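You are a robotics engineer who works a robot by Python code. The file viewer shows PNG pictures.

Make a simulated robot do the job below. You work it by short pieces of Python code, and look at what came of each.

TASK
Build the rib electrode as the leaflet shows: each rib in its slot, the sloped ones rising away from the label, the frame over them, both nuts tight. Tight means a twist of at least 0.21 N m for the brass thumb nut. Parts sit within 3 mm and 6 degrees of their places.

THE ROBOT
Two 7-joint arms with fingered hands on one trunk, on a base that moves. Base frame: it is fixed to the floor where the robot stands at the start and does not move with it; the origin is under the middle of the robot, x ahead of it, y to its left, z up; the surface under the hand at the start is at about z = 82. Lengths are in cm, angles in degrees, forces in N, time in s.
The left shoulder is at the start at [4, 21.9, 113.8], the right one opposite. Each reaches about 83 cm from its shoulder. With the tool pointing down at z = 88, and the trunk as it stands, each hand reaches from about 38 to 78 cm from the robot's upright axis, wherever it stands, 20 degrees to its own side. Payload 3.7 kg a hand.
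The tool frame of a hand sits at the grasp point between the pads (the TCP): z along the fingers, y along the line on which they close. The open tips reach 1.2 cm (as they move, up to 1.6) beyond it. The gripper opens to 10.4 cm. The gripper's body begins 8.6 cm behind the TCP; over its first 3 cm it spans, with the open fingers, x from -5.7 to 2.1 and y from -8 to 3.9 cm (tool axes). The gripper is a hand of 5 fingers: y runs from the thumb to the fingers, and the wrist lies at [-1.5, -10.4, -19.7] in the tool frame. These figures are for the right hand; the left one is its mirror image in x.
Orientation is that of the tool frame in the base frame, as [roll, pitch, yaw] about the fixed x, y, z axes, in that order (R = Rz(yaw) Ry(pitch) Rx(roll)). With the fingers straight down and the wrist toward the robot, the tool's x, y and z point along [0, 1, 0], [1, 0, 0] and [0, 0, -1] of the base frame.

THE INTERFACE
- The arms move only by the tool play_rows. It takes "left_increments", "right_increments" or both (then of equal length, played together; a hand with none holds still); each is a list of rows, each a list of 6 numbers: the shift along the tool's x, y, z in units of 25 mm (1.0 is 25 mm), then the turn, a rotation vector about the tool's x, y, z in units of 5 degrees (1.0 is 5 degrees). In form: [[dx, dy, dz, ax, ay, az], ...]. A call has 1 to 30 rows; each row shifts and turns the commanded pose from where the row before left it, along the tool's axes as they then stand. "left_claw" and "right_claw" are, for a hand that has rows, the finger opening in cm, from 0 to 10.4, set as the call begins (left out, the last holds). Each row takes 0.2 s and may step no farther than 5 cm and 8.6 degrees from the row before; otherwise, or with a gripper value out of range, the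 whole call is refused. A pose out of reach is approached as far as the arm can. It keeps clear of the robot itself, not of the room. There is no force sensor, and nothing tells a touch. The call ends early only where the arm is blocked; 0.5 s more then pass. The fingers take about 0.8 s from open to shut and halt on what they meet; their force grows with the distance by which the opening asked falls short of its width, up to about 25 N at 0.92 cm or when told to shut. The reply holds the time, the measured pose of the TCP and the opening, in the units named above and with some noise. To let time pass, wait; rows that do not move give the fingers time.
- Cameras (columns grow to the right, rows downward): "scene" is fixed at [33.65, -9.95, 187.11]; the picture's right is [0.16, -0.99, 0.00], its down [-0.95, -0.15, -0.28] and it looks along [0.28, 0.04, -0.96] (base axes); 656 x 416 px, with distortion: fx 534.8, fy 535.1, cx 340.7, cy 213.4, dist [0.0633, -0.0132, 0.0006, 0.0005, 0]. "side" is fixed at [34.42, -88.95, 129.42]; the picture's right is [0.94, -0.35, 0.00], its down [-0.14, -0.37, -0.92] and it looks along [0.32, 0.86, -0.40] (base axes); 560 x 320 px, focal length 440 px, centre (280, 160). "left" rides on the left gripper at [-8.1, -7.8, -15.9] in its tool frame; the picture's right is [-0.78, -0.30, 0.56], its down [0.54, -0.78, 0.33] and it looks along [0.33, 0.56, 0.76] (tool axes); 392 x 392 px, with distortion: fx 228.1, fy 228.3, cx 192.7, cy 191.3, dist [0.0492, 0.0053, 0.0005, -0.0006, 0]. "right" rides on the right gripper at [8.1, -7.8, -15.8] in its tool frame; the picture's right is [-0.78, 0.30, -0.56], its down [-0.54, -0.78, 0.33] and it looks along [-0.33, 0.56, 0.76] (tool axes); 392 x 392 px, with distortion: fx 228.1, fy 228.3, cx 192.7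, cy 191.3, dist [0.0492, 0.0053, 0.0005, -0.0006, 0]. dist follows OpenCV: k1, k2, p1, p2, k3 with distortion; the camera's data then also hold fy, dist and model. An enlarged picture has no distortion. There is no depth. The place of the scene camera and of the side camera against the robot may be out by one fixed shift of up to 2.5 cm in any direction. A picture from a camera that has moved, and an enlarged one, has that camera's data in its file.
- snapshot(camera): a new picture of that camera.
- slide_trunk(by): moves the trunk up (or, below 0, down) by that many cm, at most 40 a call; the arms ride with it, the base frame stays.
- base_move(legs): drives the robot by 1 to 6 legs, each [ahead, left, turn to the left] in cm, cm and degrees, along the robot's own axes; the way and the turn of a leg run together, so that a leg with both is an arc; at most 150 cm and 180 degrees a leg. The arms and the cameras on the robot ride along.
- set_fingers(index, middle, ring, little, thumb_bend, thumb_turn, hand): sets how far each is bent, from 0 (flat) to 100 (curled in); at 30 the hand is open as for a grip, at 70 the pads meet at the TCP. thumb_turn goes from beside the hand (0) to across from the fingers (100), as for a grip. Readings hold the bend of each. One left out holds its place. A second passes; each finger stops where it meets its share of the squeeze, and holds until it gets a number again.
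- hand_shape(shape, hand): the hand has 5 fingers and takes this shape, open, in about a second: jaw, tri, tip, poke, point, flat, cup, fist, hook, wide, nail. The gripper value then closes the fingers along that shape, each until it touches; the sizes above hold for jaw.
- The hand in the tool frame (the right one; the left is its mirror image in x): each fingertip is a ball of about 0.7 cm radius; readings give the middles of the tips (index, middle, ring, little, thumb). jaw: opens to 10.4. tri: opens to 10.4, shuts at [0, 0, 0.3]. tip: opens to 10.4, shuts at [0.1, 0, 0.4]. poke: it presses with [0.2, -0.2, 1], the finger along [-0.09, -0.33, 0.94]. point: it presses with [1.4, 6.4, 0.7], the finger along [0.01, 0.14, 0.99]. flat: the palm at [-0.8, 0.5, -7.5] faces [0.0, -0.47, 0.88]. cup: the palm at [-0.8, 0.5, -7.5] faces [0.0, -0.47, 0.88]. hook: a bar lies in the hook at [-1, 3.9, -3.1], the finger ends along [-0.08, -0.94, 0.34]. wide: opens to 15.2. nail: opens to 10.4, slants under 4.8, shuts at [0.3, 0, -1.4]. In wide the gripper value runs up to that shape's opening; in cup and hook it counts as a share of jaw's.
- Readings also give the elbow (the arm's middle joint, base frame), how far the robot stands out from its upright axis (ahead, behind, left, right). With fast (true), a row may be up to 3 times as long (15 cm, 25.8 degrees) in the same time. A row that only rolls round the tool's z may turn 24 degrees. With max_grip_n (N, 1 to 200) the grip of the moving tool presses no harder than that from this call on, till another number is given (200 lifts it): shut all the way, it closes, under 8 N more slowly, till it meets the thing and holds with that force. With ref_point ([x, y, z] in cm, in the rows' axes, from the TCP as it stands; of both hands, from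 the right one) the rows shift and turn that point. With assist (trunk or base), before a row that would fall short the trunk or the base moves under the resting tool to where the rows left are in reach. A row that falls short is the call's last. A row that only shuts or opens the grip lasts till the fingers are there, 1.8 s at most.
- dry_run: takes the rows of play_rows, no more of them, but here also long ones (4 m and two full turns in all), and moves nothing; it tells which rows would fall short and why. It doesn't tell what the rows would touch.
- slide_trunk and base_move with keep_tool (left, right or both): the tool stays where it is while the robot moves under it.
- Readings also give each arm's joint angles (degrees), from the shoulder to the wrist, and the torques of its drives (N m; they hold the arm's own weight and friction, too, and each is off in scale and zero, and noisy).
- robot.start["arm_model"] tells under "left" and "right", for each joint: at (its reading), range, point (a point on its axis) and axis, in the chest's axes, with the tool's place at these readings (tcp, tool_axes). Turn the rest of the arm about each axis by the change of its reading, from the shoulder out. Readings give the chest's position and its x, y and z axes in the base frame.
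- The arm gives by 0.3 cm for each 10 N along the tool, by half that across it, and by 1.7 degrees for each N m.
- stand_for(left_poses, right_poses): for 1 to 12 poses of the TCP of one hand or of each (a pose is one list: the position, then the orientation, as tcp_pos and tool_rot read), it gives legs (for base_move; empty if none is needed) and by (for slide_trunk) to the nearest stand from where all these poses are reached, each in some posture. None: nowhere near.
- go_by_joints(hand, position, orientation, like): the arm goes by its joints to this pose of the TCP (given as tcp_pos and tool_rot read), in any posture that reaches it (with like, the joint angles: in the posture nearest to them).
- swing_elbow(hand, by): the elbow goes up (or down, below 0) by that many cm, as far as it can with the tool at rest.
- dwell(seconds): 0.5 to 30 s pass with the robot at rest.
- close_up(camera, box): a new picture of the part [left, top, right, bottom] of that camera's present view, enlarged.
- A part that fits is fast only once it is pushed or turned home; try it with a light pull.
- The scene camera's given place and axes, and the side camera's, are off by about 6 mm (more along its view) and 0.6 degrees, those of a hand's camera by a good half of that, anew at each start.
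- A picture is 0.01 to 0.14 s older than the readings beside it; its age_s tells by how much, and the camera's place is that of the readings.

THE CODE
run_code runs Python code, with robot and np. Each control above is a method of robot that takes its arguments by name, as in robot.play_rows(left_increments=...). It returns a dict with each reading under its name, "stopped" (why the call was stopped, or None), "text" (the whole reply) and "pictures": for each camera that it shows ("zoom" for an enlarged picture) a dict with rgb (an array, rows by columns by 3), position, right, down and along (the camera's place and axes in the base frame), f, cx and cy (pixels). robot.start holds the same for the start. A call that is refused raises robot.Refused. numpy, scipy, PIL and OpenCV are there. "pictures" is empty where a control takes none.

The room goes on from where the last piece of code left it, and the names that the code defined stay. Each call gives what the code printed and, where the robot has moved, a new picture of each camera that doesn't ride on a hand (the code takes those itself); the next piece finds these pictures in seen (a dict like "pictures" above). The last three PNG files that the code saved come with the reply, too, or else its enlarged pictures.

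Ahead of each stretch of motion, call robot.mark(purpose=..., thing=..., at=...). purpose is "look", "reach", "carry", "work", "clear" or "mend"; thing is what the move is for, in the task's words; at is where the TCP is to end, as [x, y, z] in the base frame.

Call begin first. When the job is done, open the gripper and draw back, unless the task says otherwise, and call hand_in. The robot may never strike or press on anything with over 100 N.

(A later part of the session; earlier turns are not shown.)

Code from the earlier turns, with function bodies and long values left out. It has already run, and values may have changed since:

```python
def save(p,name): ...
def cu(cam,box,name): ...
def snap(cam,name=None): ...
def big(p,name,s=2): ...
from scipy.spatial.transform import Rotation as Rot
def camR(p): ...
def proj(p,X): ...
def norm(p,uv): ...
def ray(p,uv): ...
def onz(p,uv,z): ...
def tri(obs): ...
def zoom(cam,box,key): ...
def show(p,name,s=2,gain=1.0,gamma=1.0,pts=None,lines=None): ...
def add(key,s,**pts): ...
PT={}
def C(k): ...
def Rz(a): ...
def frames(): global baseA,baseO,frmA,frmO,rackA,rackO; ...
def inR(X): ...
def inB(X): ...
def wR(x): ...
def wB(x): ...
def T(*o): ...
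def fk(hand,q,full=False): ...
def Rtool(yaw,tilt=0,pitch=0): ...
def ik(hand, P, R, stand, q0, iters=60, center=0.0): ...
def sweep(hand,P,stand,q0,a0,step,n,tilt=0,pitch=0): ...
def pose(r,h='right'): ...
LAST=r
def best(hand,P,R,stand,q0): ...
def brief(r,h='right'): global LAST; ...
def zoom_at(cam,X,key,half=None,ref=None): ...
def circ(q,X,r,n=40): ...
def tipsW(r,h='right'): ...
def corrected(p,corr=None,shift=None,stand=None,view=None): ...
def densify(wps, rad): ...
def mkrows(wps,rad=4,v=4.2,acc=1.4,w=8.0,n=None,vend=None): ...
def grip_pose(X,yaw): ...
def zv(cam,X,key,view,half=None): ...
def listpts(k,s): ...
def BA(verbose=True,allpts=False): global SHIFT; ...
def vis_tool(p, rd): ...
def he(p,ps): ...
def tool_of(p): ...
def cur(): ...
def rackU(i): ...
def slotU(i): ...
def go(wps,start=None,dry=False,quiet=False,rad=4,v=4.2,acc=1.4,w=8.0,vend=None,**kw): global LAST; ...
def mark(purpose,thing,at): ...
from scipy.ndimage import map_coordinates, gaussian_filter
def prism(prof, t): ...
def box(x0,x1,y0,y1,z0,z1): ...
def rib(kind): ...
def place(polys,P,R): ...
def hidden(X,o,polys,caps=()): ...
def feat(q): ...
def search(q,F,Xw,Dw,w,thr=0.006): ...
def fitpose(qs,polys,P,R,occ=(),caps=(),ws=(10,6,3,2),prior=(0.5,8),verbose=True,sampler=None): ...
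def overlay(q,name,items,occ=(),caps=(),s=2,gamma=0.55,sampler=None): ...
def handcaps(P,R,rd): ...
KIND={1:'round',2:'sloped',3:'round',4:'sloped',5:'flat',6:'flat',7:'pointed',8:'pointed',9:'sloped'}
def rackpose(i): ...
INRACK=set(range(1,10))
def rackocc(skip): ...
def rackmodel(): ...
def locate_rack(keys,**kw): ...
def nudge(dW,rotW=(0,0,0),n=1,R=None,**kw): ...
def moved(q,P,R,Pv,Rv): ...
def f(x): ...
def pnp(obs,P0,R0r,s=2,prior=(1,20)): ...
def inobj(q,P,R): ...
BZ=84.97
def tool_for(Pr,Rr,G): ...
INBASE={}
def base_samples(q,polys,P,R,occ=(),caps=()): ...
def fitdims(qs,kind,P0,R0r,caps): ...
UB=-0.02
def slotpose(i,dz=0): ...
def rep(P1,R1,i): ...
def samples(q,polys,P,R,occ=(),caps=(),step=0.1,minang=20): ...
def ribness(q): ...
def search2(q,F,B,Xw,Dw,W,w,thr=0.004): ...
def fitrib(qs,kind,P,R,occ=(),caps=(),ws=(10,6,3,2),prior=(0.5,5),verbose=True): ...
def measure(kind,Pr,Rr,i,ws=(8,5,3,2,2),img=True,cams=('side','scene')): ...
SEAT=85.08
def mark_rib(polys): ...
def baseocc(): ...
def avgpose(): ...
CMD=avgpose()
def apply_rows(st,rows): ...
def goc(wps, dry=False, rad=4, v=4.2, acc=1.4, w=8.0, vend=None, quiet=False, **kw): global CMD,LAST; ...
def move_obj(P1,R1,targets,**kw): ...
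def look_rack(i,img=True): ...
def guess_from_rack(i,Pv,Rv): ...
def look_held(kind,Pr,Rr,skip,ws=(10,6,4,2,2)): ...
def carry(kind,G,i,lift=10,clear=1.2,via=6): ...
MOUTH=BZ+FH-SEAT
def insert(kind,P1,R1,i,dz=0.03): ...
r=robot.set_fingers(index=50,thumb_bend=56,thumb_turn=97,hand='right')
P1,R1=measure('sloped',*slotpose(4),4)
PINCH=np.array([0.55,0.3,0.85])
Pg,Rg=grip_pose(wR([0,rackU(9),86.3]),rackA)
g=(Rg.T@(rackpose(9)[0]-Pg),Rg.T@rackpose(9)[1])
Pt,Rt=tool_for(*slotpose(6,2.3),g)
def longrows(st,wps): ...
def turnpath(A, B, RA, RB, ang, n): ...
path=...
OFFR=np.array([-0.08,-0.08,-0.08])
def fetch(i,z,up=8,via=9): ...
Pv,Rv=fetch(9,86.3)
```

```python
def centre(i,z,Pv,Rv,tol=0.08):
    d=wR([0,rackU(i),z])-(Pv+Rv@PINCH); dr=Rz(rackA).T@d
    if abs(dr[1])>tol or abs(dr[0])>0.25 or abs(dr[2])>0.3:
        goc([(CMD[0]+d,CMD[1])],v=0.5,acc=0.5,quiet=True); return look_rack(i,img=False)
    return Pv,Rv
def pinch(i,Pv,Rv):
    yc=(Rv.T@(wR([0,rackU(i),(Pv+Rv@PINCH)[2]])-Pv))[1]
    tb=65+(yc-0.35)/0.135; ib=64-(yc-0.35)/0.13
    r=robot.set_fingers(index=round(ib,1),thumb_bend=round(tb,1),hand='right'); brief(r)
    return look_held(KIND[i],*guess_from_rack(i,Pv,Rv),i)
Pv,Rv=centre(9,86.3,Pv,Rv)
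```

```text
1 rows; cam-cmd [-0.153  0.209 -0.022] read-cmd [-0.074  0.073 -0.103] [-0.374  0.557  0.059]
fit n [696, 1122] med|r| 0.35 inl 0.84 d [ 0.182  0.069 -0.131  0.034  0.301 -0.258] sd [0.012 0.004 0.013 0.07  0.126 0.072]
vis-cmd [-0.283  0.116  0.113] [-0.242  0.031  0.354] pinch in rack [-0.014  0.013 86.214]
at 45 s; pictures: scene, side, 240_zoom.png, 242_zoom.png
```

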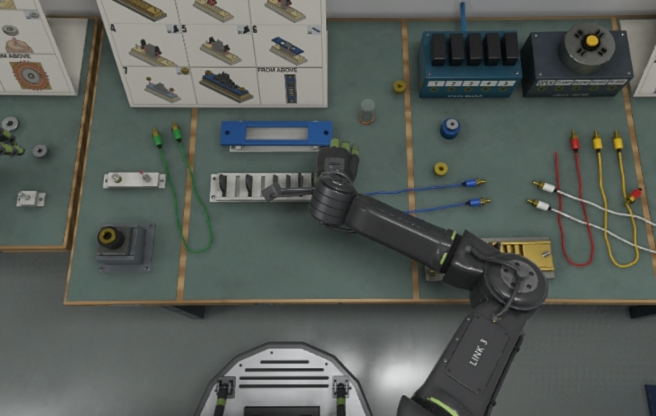

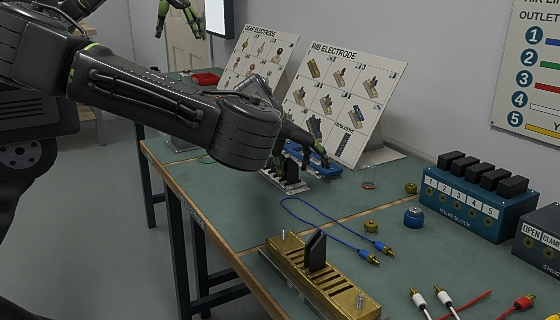

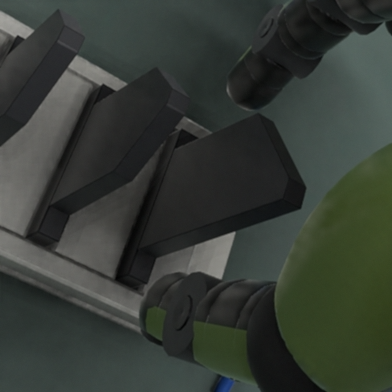

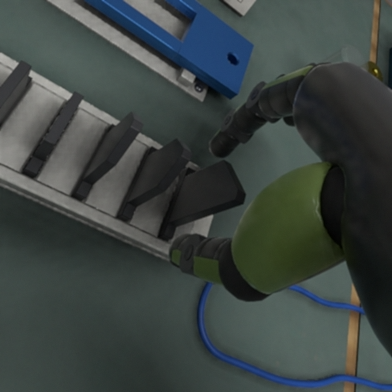

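```python
G=pinch(9,Pv,Rv)
Pt,Rt=tool_for(*slotpose(6,MOUTH+1.3),G)
A=CMD[0]+[0,0,11]; B=Pt+[0,0,7]
wps=[(A,CMD[1])]+turnpath(A,B,CMD[1],Rt,-179,4)+[(Pt,Rt)]
rows=mkrows([CMD]+wps,rad=3,acc=1.0,vend=0.8); print(len(rows))
print(robot.dry_run(right_increments=longrows(CMD,[(A,CMD[1])]+turnpath(A,B,CMD[1],Rt,-179,20)+[(Pt,Rt)]))['text'])
```

```text
t 46.1 stopped None | pos [70.19, -1.99, 86.88] rot [-179.4, 0.3, 97.4] w 2.68 fingers [56.0, 18.0, 18.0, 18.0, 64.0, 98.0]
 tips [0.67, 2.43, 0.52] [0.46, -1.75, 0.43] mid [-1.09, 8.0, -0.12] q [64.5, 38.3, -81.5, 103.1, -145.8, 73.9, -107.8] elbow [50.15, -32.72, 108.9]
 tau [13.51, 0.54, 6.26, 1.67, -0.72, -0.3, -0.04] base [15.49, 2.43, 9.7] chest [16.07, 2.54, 119.8]
fit n [253] med|r| 0.24 inl 0.89 d [-0.009 -0.039 -0.024  0.099 -0.334  0.725] sd [0.031 0.025 0.056 0.146 0.139 0.221]
in hand [0.588 0.326 3.567] rot vs rack [  -0.952   -0.111 -179.523] tips in rib [-2.092  0.017  3.057] [2.094 0.017 3.128]
31
every row is in reach
right fingertips at the last pose, as now bent (base frame): [[59.2, -37.2, 90.5], [53.4, -36.2, 91.2], [53.4, -34.4, 91.7], [54.2, -32.4, 93.6], [63.3, -36.2, 90.6]]
at 46 s; pictures: scene, side, z2.png
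```

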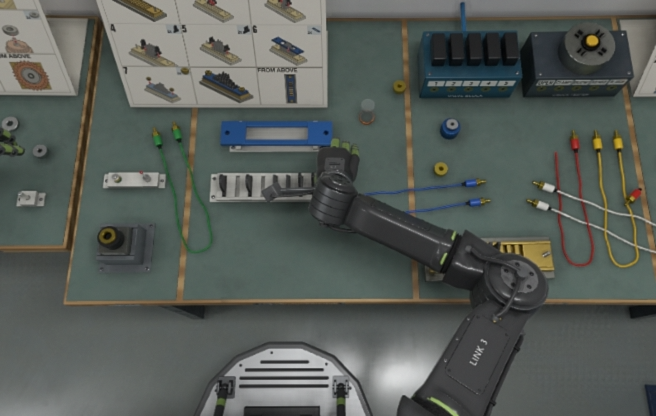

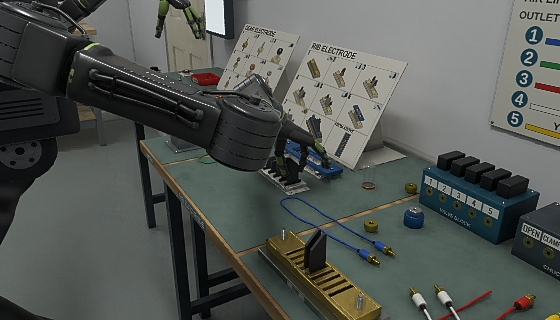

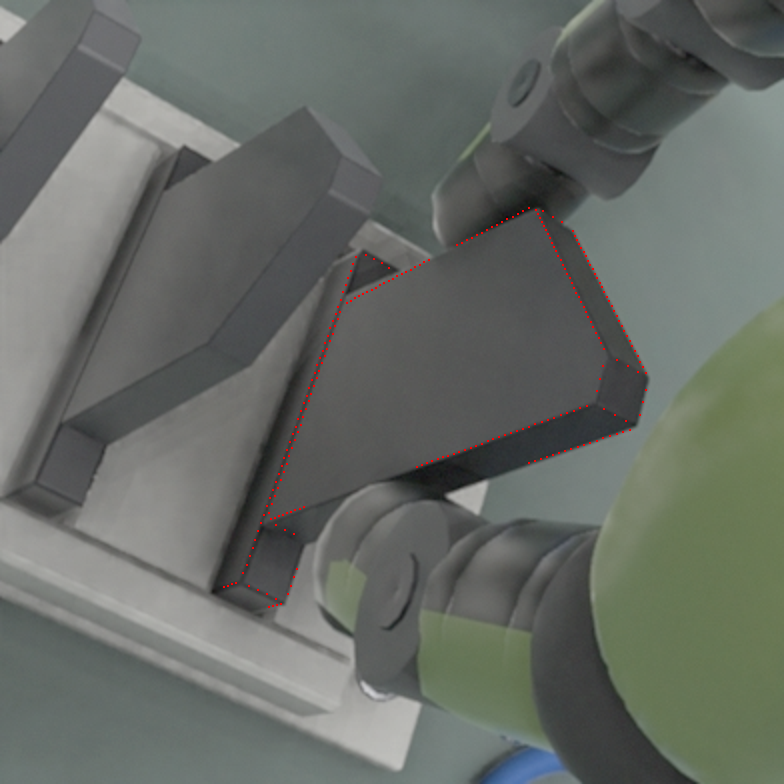

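```python
INRACK.discard(9)
tg=slotpose(6,MOUTH+1.3); tg=(tg[0]+Rz(baseA)@[0,-0.2,0],tg[1])
Pt,Rt=tool_for(*tg,G); A=CMD[0]+[0,0,10.5]; B=Pt+[0,0,7.5]
wps=[(A,CMD[1])]+turnpath(A,B,CMD[1],Rt,-179,4)+[(Pt,Rt)]
print(len(mkrows([CMD]+wps,rad=3,acc=1.2,vend=0.9,w=8.4)))
mark('carry','sloped rib',tool_for(*slotpose(6),G)[0])
r=goc(wps,rad=3,acc=1.2,vend=0.9,w=8.4)
P1,R1=measure('sloped',*tg,6,ws=(16,12,8,5,3,2,2))
```

```text
29
t 52.5 stopped None | pos [61.4, -36.5, 91.21] rot [179.3, -0.2, -81.4] w 2.55 fingers [56.0, 18.0, 18.0, 18.0, 63.0, 99.0]
 tips [0.62, 2.42, 0.47] [0.39, -1.67, 0.29] mid [-1.09, 8.0, -0.12] q [98.7, 59.0, -121.9, 74.2, -70.5, 104.7, 12.4] elbow [45.39, -41.46, 121.57]
 tau [12.41, -1.93, 4.75, -1.24, 0.16, 0.73, -0.03] base [15.49, 2.43, 9.7] chest [15.92, 2.43, 119.96]
29 rows; cam-cmd [ 0.031 -0.126 -0.005] read-cmd [ 0.07  -0.248  0.133] [-0.382  0.381  0.349]
fit n [189] med|r| 0.3 inl 0.87 d [ 0.408  0.602 -0.328 -4.268  3.961  5.379 -0.119] sd [0.319 0.399 0.377 0.343 0.465 0.664]
rib vs seat (v,u,z) [0.408 0.402 2.102] rot [-4.268  3.961  5.379] | foot bottom vs slot mouth [0.326 0.306 0.978]
at 52 s; pictures: scene, side, z1.png
```

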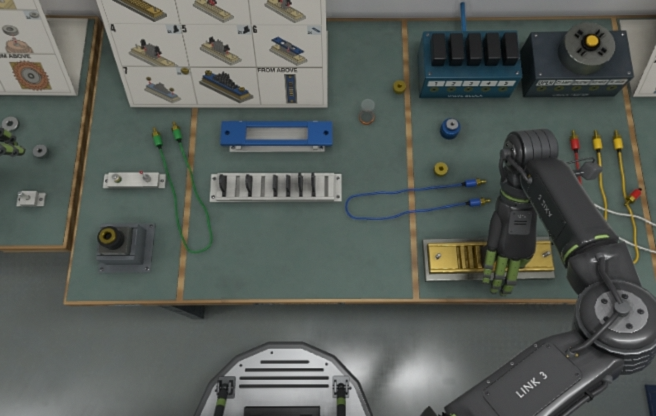

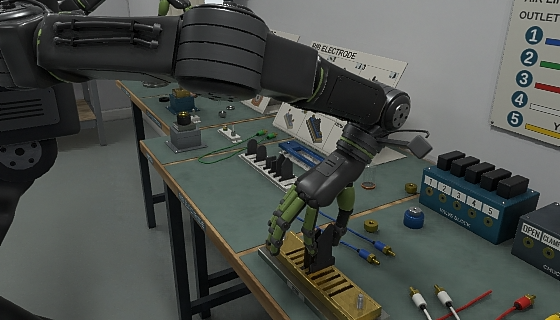

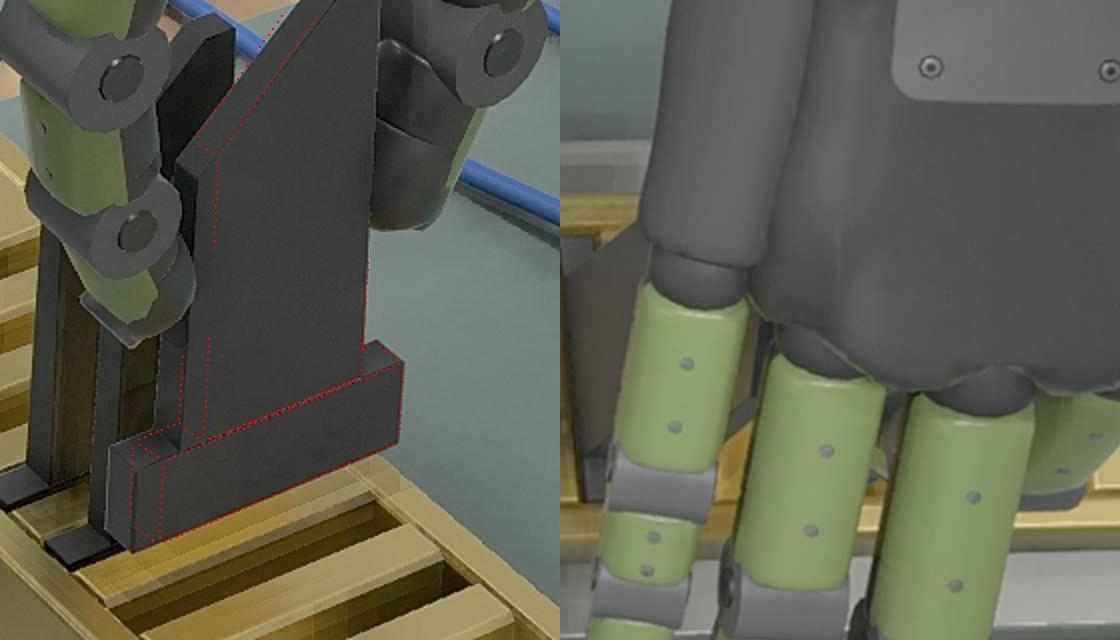

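```python
P,R=cur(); caps=handcaps(P,R,LAST); Pr,Rr=P+R@G[0],R@G[1]
qr=zv('right',[Pr+Rr@[0,0,0.5]],'b_right','bx',55); qw=zv('right',[wB([0,-5,85])],'b_right2','bx',125)
bp=(None,baseO+[0,0,BZ],Rz(baseA)); oc=baseocc()[1:]+place(rib('sloped'),Pr,Rr)
overlay(qr,'z1.png',[(rib('sloped'),Pr,Rr),bp,(rib('sloped'),*slotpose(5))],occ=oc,caps=caps,gamma=0.6,s=3)
overlay(qw,'z2.png',[(rib('sloped'),Pr,Rr),bp,(rib('sloped'),*slotpose(5))],occ=oc,caps=caps,gamma=0.6,s=3)
```

```text
at 52 s; pictures: z1.png, z2.png
```

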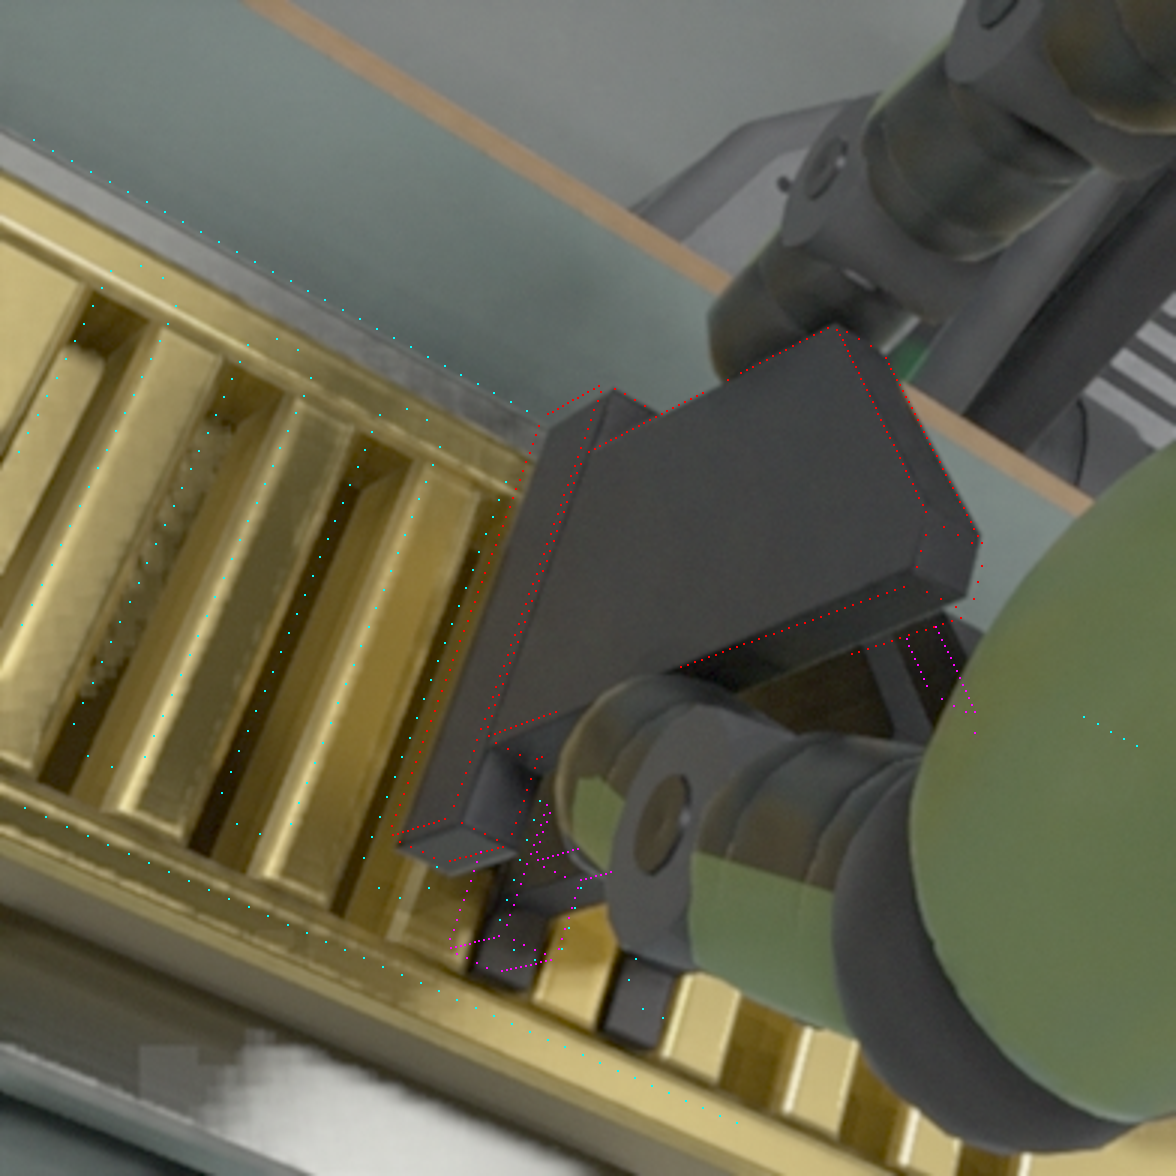

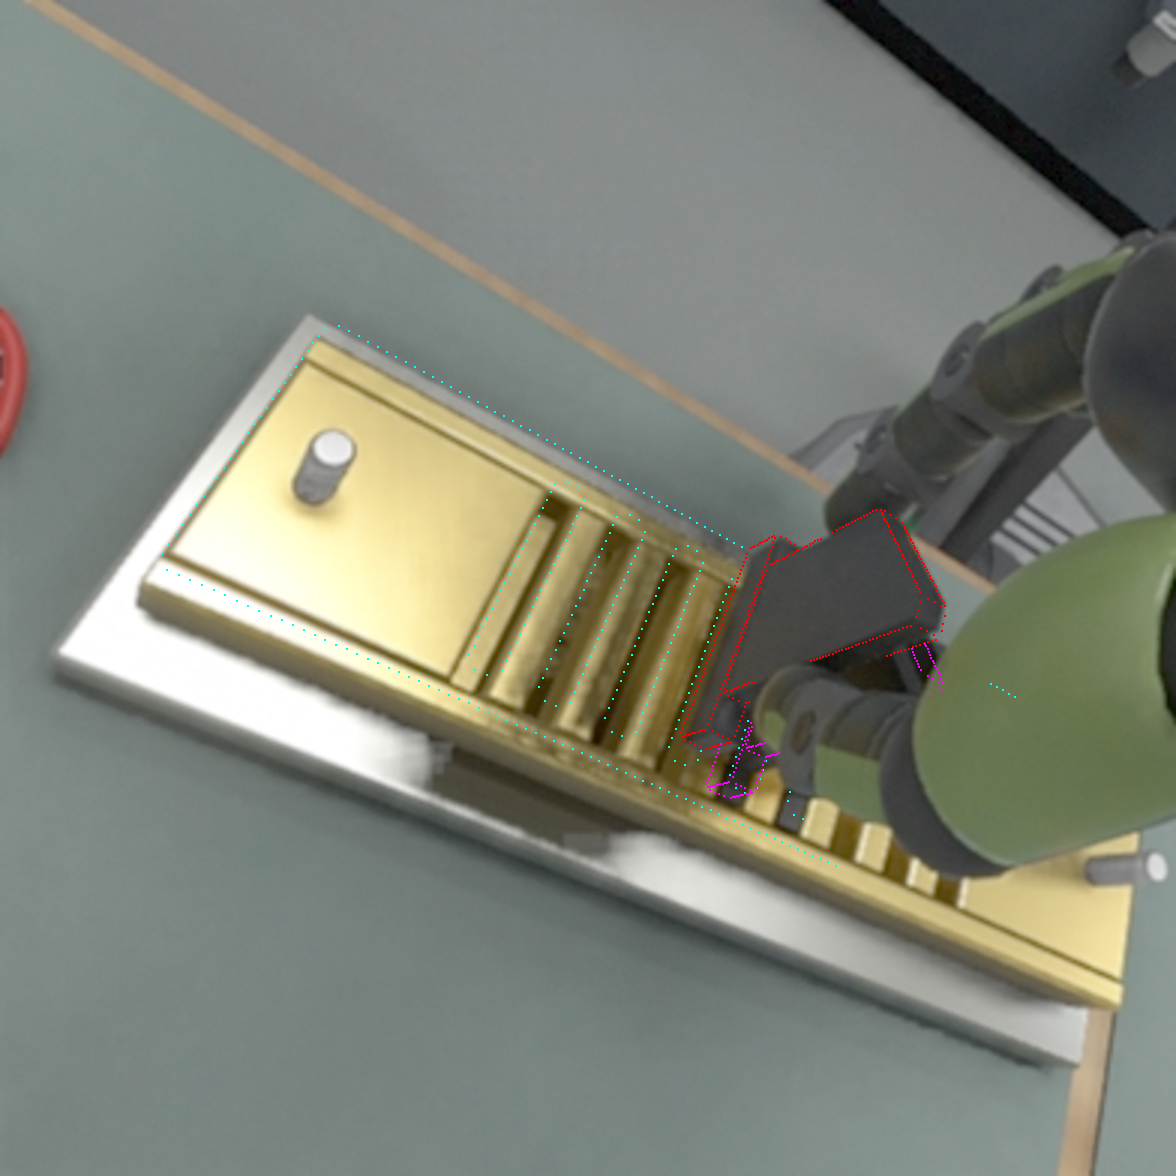

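```python
bO=baseO+[0,0,BZ]; SZ=PT['studL'][2]-BZ; SU=10.262
Pb,Rb=pnp([(qw,(334,446),[0,-SU,SZ]),(qw,(1157,868),[0,SU,SZ]),(qw,(317,338),[-2.84,-11.76,0]),(qw,(144,585),[2.84,-11.76,0]),(qw,(1122,990),[2.84,11.76,0]),(qw,(546,491),[-2.215,slotU(9)-.355,0]),(qw,(448,681),[2.215,slotU(9)-.355,0])],bO,Rz(baseA),s=3,prior=(1,2))
print(inB(Pb)-[0,0,BZ],Rot.from_matrix(Rz(baseA).T@Rb).as_rotvec(degrees=True))
qr2=moved(qr,Pb,Rb,bO,Rz(baseA)); qw2=moved(qw,Pb,Rb,bO,Rz(baseA)); qs_=C('b_side')
D=Rz(baseA)@Rb.T; Pv,Rv=D@(P-Pb)+bO,D@R; print('vis-cmd',Pv-CMD[0])
caps=handcaps(Pv,Rv,LAST)
P3,R3=fitrib([qr2],'sloped',Pv+Rv@G[0],Rv@G[1],occ=baseocc(),caps=caps,ws=(10,6,4,3,2,2)); rep(P3,R3,6)
P1,R1=fitrib([qr2,qs_],'sloped',P3,R3,occ=baseocc(),caps=caps,ws=(10,6,4,3,2,2)); rep(P1,R1,6)
oc=baseocc()[1:]+place(rib('sloped'),P1,R1)
overlay(qr2,'z1.png',[(rib('sloped'),P1,R1),bp],occ=oc,caps=caps,gamma=0.6,s=3)
overlay(qs_,'z2.png',[(rib('sloped'),P1,R1),bp],occ=oc,caps=caps,gamma=0.6)
```

```text
pnp res [-0.1  1.4  0.1 -2.3 -0.1  0.1 -0.5 -0.4 -0.4  4.2  0.2 -0.1  1.1 -0.6]
[ 0.203 -0.048 -0.373] [0.385 0.331 0.282]
vis-cmd [-0.228 -0.085  0.377]
fit n [302] med|r| 0.15 inl 0.89 d [ 0.081  0.03   0.089  1.421 -0.947 -0.28  -0.18 ] sd [0.032 0.033 0.075 0.156 0.148 0.162]
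rib vs seat (v,u,z) [-0.167 -0.261  2.905] rot [ 0.588 -0.79  -0.113] | foot bottom vs slot mouth [-0.15  -0.248  1.775]
fit n [299, 214] med|r| 0.31 inl 0.83 d [-0.099  0.078 -0.195 -0.151 -0.072  0.219  0.263] sd [0.007 0.008 0.014 0.118 0.13  0.184]
rib vs seat (v,u,z) [-0.263 -0.18   2.709] rot [ 0.436 -0.863  0.105] | foot bottom vs slot mouth [-0.244 -0.171  1.579]
at 52 s; pictures: z1.png, z2.png
```

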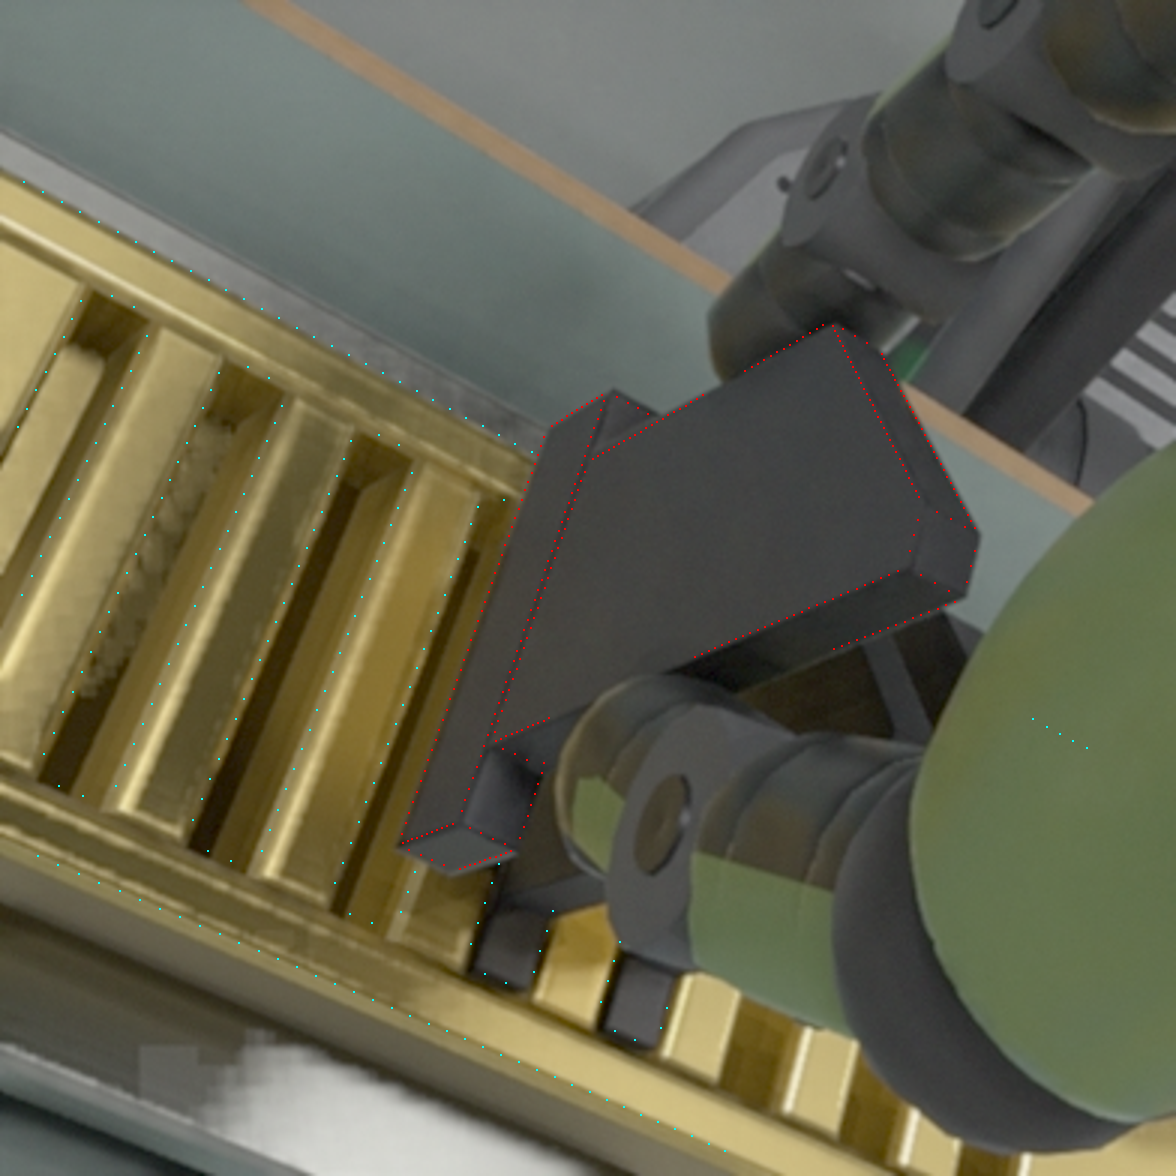

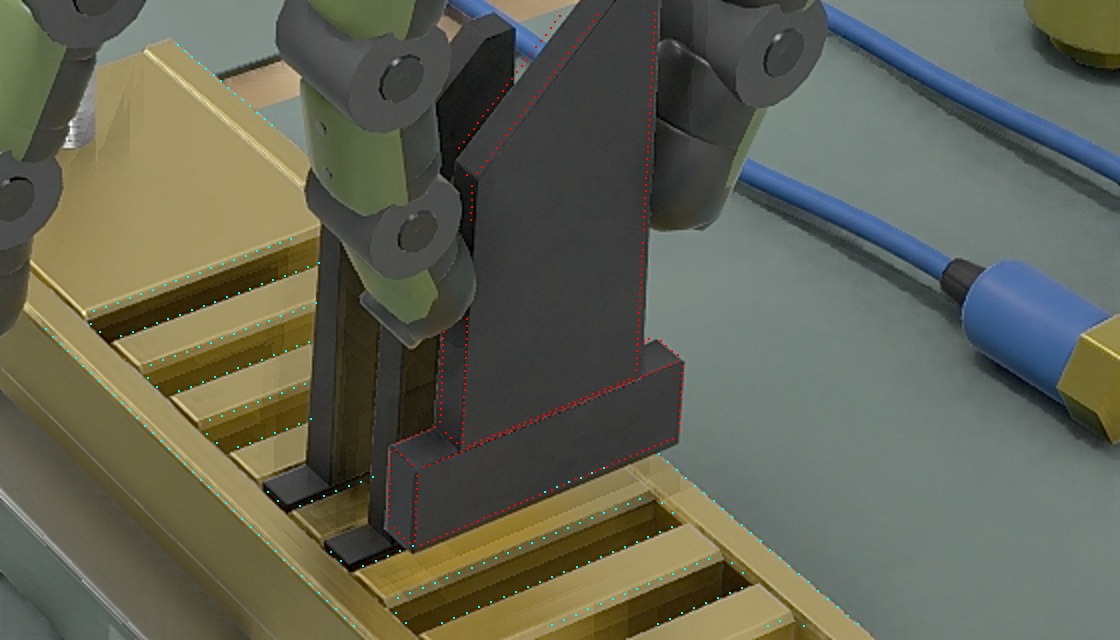

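```python
Grev=(Rv.T@(P1-Pv),Rv.T@R1); VOFF=(Pv-CMD[0],Rv@CMD[1].T)
def studtop(q,X):
    uv=proj(q,X)[0]; rad=q['f']*0.3/np.linalg.norm(X-q['position']); a=q['rgb'].astype(float); H,W=a.shape[:2]
    if not(rad<uv[0]<W-rad and rad<uv[1]<H-rad): return None
    yy,xx=np.mgrid[:H,:W]; win=np.hypot(xx+.5-uv[0],yy+.5-uv[1])<rad*2.6
    b=a[...,2]*win*(np.abs(a[...,0]-a[...,2])<0.16*a[...,0]+6); b=gaussian_filter(b,0.6); from scipy.ndimage import label
    m=b>0.8*np.percentile(b[win],96); L,n=label(m)
    if n==0: return None
    k=np.argmax([(L==j).sum() for j in range(1,n+1)])+1; return np.array([xx[L==k].mean()+.5,yy[L==k].mean()+.5])
def locate_base(Pg_,Rg_,occ,caps,ws=(6,4,2,2)):
    P,R=cur(); qr=moved(zv('right',[P+R@[0.5,0.3,3]],'b_right','bx',55),P,R,Pg_,Rg_); qw=moved(zv('right',[P+R@[2,0,4]],'b_right2','bx',135),P,R,Pg_,Rg_)
    Pb,Rb=fitpose([qr,qw],None,bO,Rz(baseA),occ=occ,caps=caps,ws=ws,prior=(0.08,0.12),sampler=base_samples)
    D=Rz(baseA)@Rb.T; qr=moved(qr,Pb,Rb,bO,Rz(baseA)); qw=moved(qw,Pb,Rb,bO,Rz(baseA))
    for s in(-1,1):
        X=bO+Rz(baseA)@[0,s*SU,SZ]; u=studtop(qw,X)
        if u is not None: print('stud',s,'seen-pred px',u-proj(qw,X)[0])
    return D@(Pg_-Pb)+bO,D@Rg_,qr,qw
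def measure_rev(kind,i):
    global VOFF
    Pg_,Rg_=CMD[0]+VOFF[0],VOFF[1]@CMD[1]; caps=handcaps(Pg_,Rg_,LAST)+[(Pg_+Rg_@[0,-4.6,-5.5],Pg_+Rg_@[-1,-4,-9],2.8),(Pg_+Rg_@[-2,0,-8],Pg_+Rg_@[-2,-8,-16],4.0)]
    oc=baseocc()[1:]+place(rib(kind),Pg_+Rg_@Grev[0],Rg_@Grev[1])
    Pv,Rv,qr,qw=locate_base(Pg_,Rg_,oc,caps); VOFF=(Pv-CMD[0],Rv@CMD[1].T); print('vis-cmd',VOFF[0])
    Pr,Rr=Pv+Rv@Grev[0],Rv@Grev[1]; qs_=zv('side',[Pr+[0,0,1.5]],'b_side','',47)
    P1,R1=fitrib([qr,qs_],kind,Pr,Rr,occ=baseocc(),caps=caps,ws=(6,4,3,2,2)); rep(P1,R1,i)
    overlay(qr,'z1.png',[(rib(kind),P1,R1),bp],occ=oc,caps=caps,gamma=0.6)
    overlay(qs_,'z2.png',[(rib(kind),P1,R1)],occ=baseocc(),caps=caps,gamma=0.6)
    return P1,R1
tg=slotpose(6,MOUTH+0.25)
r=move_obj(P1,R1,[tg],v=0.6,acc=0.3,w=3)
P1,R1=measure_rev('sloped',6)
```

```text
t 53.5 stopped None | pos [61.78, -36.08, 89.75] rot [178.7, -0.2, -81.2] w 2.55 fingers [56.0, 18.0, 18.0, 18.0, 63.0, 99.0]
 tips [0.62, 2.42, 0.47] [0.39, -1.67, 0.29] mid [-1.09, 8.0, -0.12] q [96.3, 57.2, -121.8, 71.9, -70.1, 103.5, 11.7] elbow [45.9, -40.9, 120.81]
 tau [12.09, -2.19, 4.66, -1.85, 0.15, 0.67, -0.06] base [15.49, 2.43, 9.7] chest [15.92, 2.42, 119.96]
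4 rows; cam-cmd [ 0.116 -0.006  0.118] read-cmd [ 0.182 -0.089  0.015] [0.127 0.214 0.652]
fit n [184, 293] med|r| 0.38 inl 0.69 d [ 0.028 -0.018 -0.088 -0.001  1.655 -0.827] sd [0.014 0.008 0.032 0.115 0.351 0.116]
stud -1 seen-pred px [-0.366 -2.723]
stud 1 seen-pred px [ 0.595 -1.625]
vis-cmd [-0.395 -0.094  0.475]
fit n [279, 183] med|r| 0.31 inl 0.8 d [-0.003  0.033 -0.091 -0.413 -0.488 -0.529  0.27 ] sd [0.01  0.008 0.013 0.117 0.136 0.248]
rib vs seat (v,u,z) [-0.058  0.047  1.373] rot [-0.404 -2.149  0.281] | foot bottom vs slot mouth [-0.011  0.039  0.244]
at 54 s; pictures: scene, side, z1.png, z2.png
```

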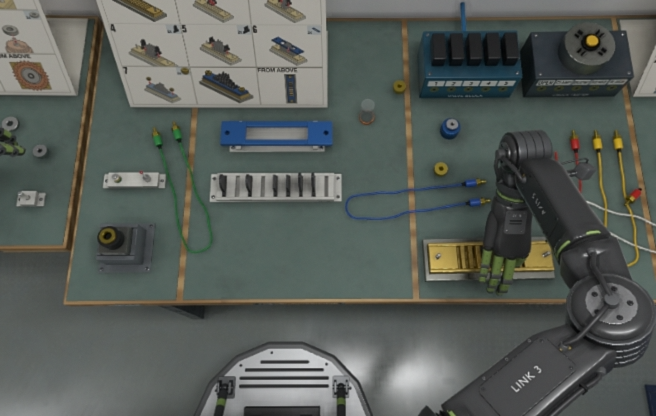

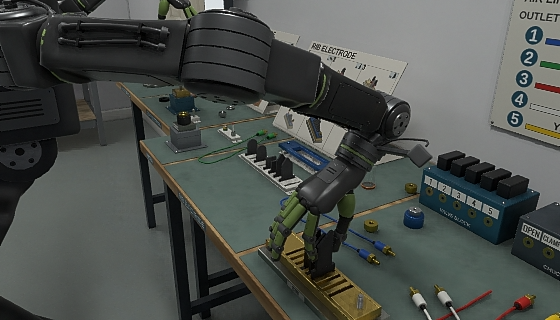

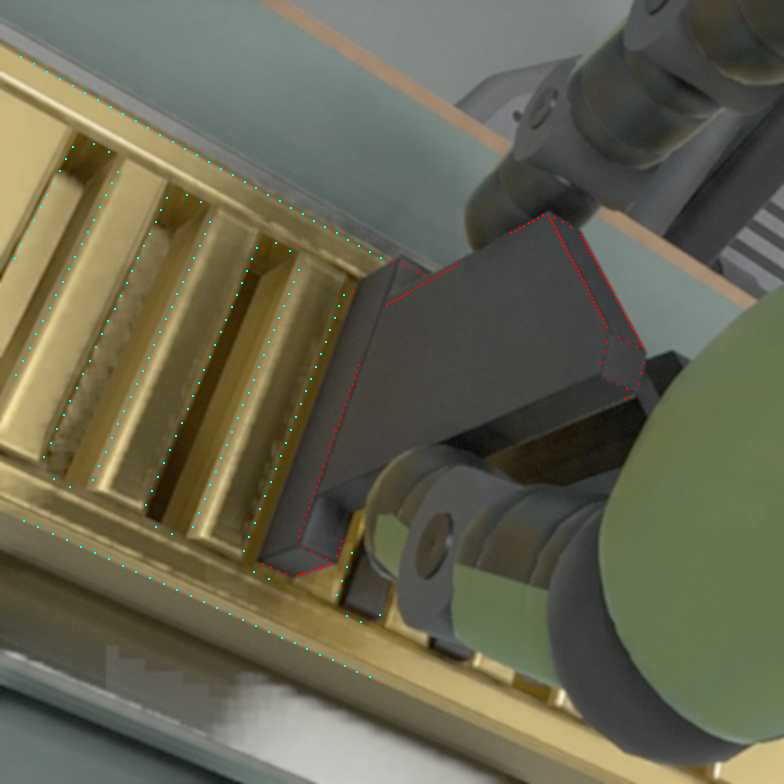

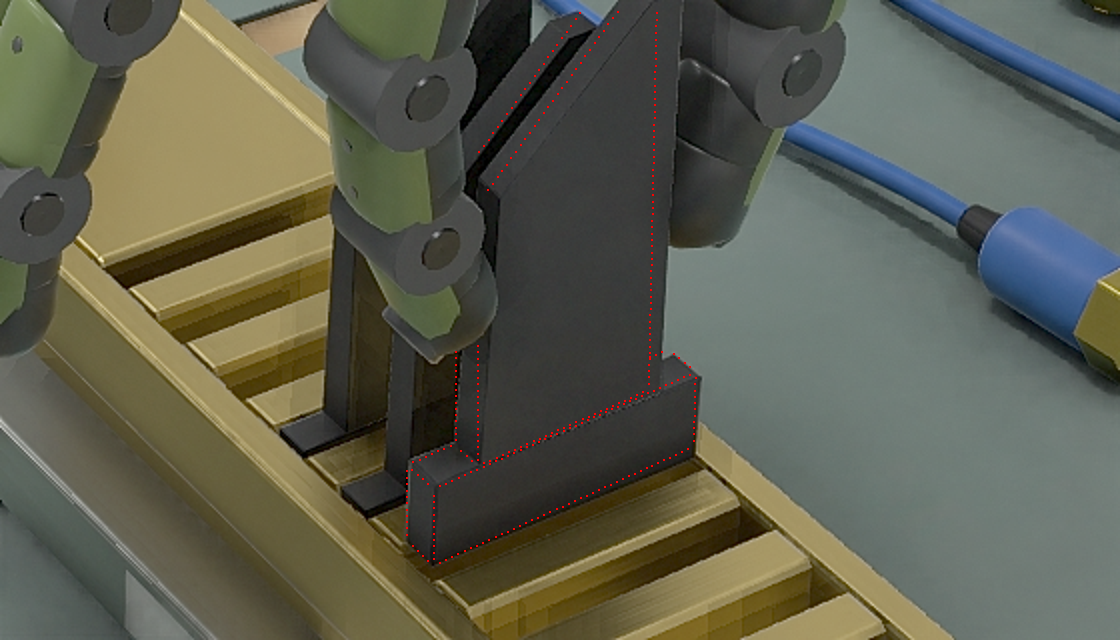

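```python
def measure_rev(kind,i,rot0=(-0.3,-0.3,0.)):
    P,R=cur(); Ra=avgpose()[1]; Rg_=Rz(baseA)@Rot.from_rotvec(rot0,degrees=True).as_matrix()@Rz(baseA).T@Ra; Pg_=CMD[0]+[-0.23,-0.085,0.38]
    qr=moved(zv('right',[P+R@[0.5,0.3,3]],'b_right','bx',55),P,R,Pg_,Rg_); obs=[]
    for s in(-1,1):
        X=bO+Rz(baseA)@[0,s*SU,SZ]; q=moved(zv('right',[X],'tmp','bx',33),P,R,Pg_,Rg_); u=studtop(q,X); print(s,u,proj(q,X))
        if u is not None: obs.append((q,u,[0,s*SU,SZ]))
    Pb,Rb=pnp(obs,bO,Rz(baseA),s=1,prior=(0.3,0.1)); D=Rz(baseA)@Rb.T; qr=moved(qr,Pb,Rb,bO,Rz(baseA)); Pv,Rv=D@(Pg_-Pb)+bO,D@Rg_; print('vis-cmd',Pv-CMD[0])
    caps=handcaps(Pv,Rv,LAST)+[(Pv+Rv@[0,-4.6,-5.5],Pv+Rv@[-1,-4,-9],2.8)]
    Pr,Rr=Pv+Rv@Grev[0],Rv@Grev[1]; rep(Pr,Rr,i); qs_=zv('side',[Pr+[0,0,1.5]],'b_side','',47)
    P1,R1=fitrib([qr,qs_],kind,Pr,Rr,occ=baseocc(),caps=caps,ws=(6,4,3,2,2)); rep(P1,R1,i)
    oc=baseocc()[1:]+place(rib(kind),P1,R1)
    overlay(qr,'z1.png',[(rib(kind),P1,R1),bp],occ=oc,caps=caps,gamma=0.6)
    overlay(qs_,'z2.png',[(rib(kind),P1,R1)],occ=baseocc(),caps=caps,gamma=0.6)
    return P1,R1
P1,R1=measure_rev('sloped',6)
```

```text
-1 [175.18  219.102] [[178.259 224.564]]
1 [188.987 218.602] [[187.26  217.235]]
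pnp res [-0.1  0.3  0.2 -0.4]
vis-cmd [-0.269 -0.03   0.265]
rib vs seat (v,u,z) [-0.011  0.098  1.258] rot [ 0.678 -0.285  0.538] | foot bottom vs slot mouth [-0.005  0.112  0.128]
fit n [292, 269] med|r| 0.23 inl 0.87 d [ 0.046 -0.027  0.07   0.043 -0.05  -0.243  0.276] sd [0.006 0.006 0.008 0.088 0.097 0.134]
rib vs seat (v,u,z) [0.034 0.07  1.328] rot [ 0.721 -0.333  0.295] | foot bottom vs slot mouth [0.041 0.086 0.198]
at 54 s; pictures: z1.png, z2.png
```

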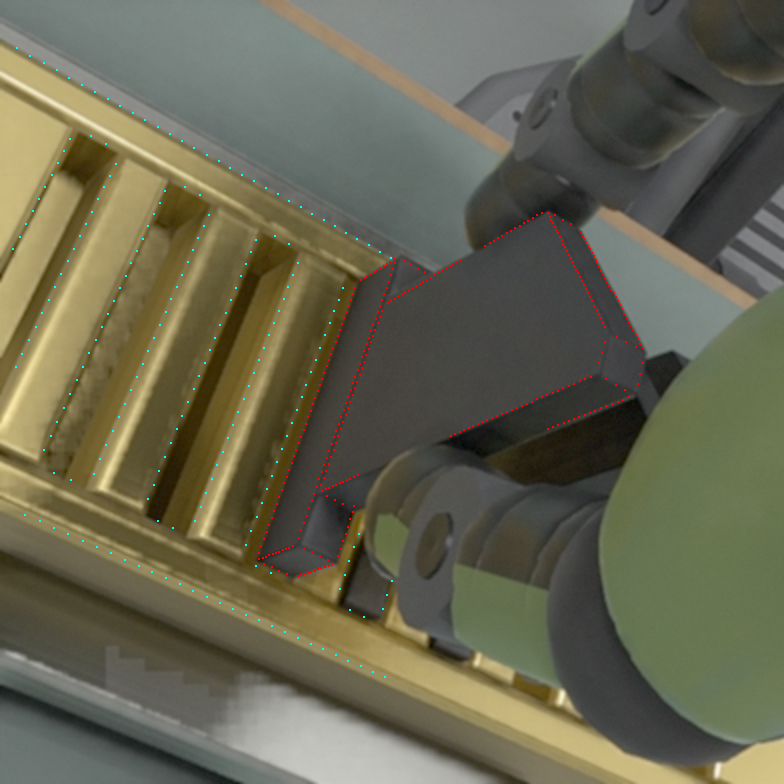

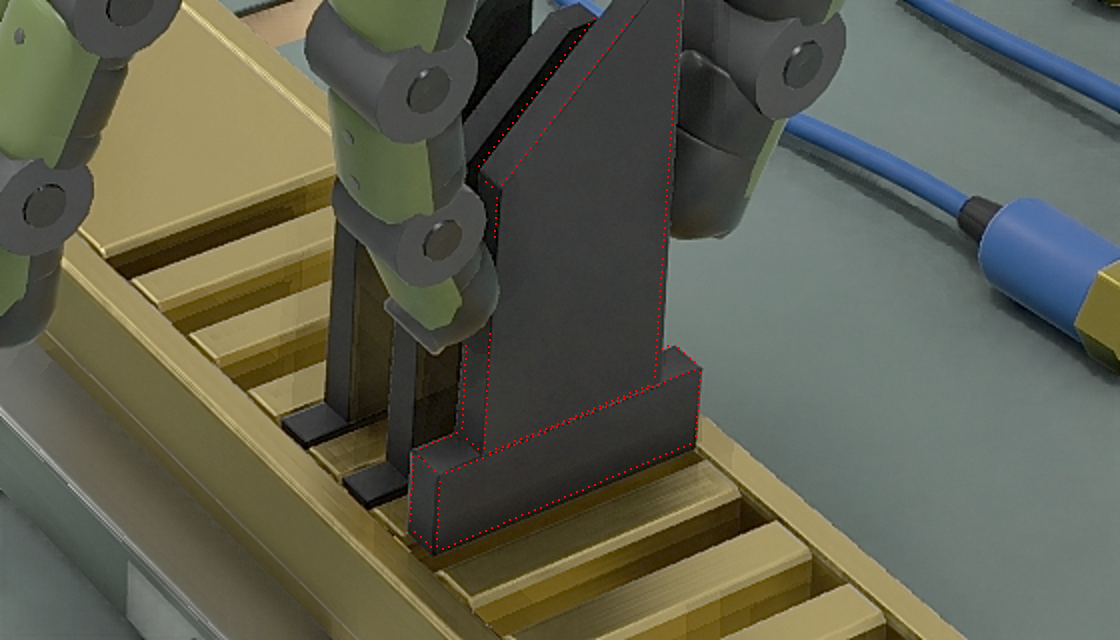

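```python
VB=-0.02
def slotpose(i,dz=0): return wB([VB,slotU(i)+UB,SEAT+dz]),Rz(baseA)
def insert_move(P1,R1,i,dz=0.03):
    tg=slotpose(i,dz); mid=(np.r_[tg[0][:2],max(P1[2]-0.3,SEAT+MOUTH+0.08)],tg[1])
    P,R=avgpose(); g=(R.T@(P1-P),R.T@R1); w=[]
    for a,b in (mid,tg):
        Pt,Rt=tool_for(a,b,g); w.append((CMD[0]+Pt-P,Rt@R.T@CMD[1]))
    rows=mkrows([CMD,w[0]],n=2)+mkrows(w,v=0.45,acc=0.2)
    play(rows); return tg
def play(rows,quiet=False,**kw):
    global CMD,LAST
    r=robot.play_rows(right_increments=rows,**kw); LAST=r; CMD=apply_rows(CMD,rows)
    if r['stopped']: print('STOPPED',r['text'])
    if not quiet: brief(r)
    return r
tg=insert_move(P1,R1,6)
P1,R1=measure_rev('sloped',6)
```

```text
t 55.0 stopped None | pos [61.67, -36.31, 88.43] rot [178.2, -1.2, -81.8] w 2.55 fingers [56.0, 18.0, 18.0, 18.0, 63.0, 99.0]
 tips [0.62, 2.42, 0.47] [0.32, -1.66, 0.32] mid [-1.09, 8.0, -0.12] q [94.4, 56.1, -122.1, 70.6, -70.3, 102.4, 12.1] elbow [46.5, -40.2, 120.2]
 tau [12.21, -1.82, 4.36, -1.73, 0.12, 0.74, -0.06] base [15.49, 2.43, 9.7] chest [15.93, 2.43, 119.96]
-1 [168.922 209.891] [[168.123 212.79 ]]
1 [180.791 212.333] [[181.848 207.437]]
pnp res [-0.2  0.4  0.2 -0.5]
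vis-cmd [-0.252 -0.079  0.374]
rib vs seat (v,u,z) [-0.078 -0.039  0.071] rot [-0.208  0.309  0.199] | foot bottom vs slot mouth [-0.084 -0.044 -1.059]
fit n [159, 182] med|r| 0.37 inl 0.74 d [ 0.097  0.063 -0.037  1.427 -1.058 -0.517  2.406] sd [0.01  0.01  0.016 0.114 0.174 0.226]
rib vs seat (v,u,z) [0.019 0.024 0.034] rot [ 1.219 -0.748 -0.319] | foot bottom vs slot mouth [ 0.035  0.051 -1.096]
at 55 s; pictures: scene, side, z1.png, z2.png
```

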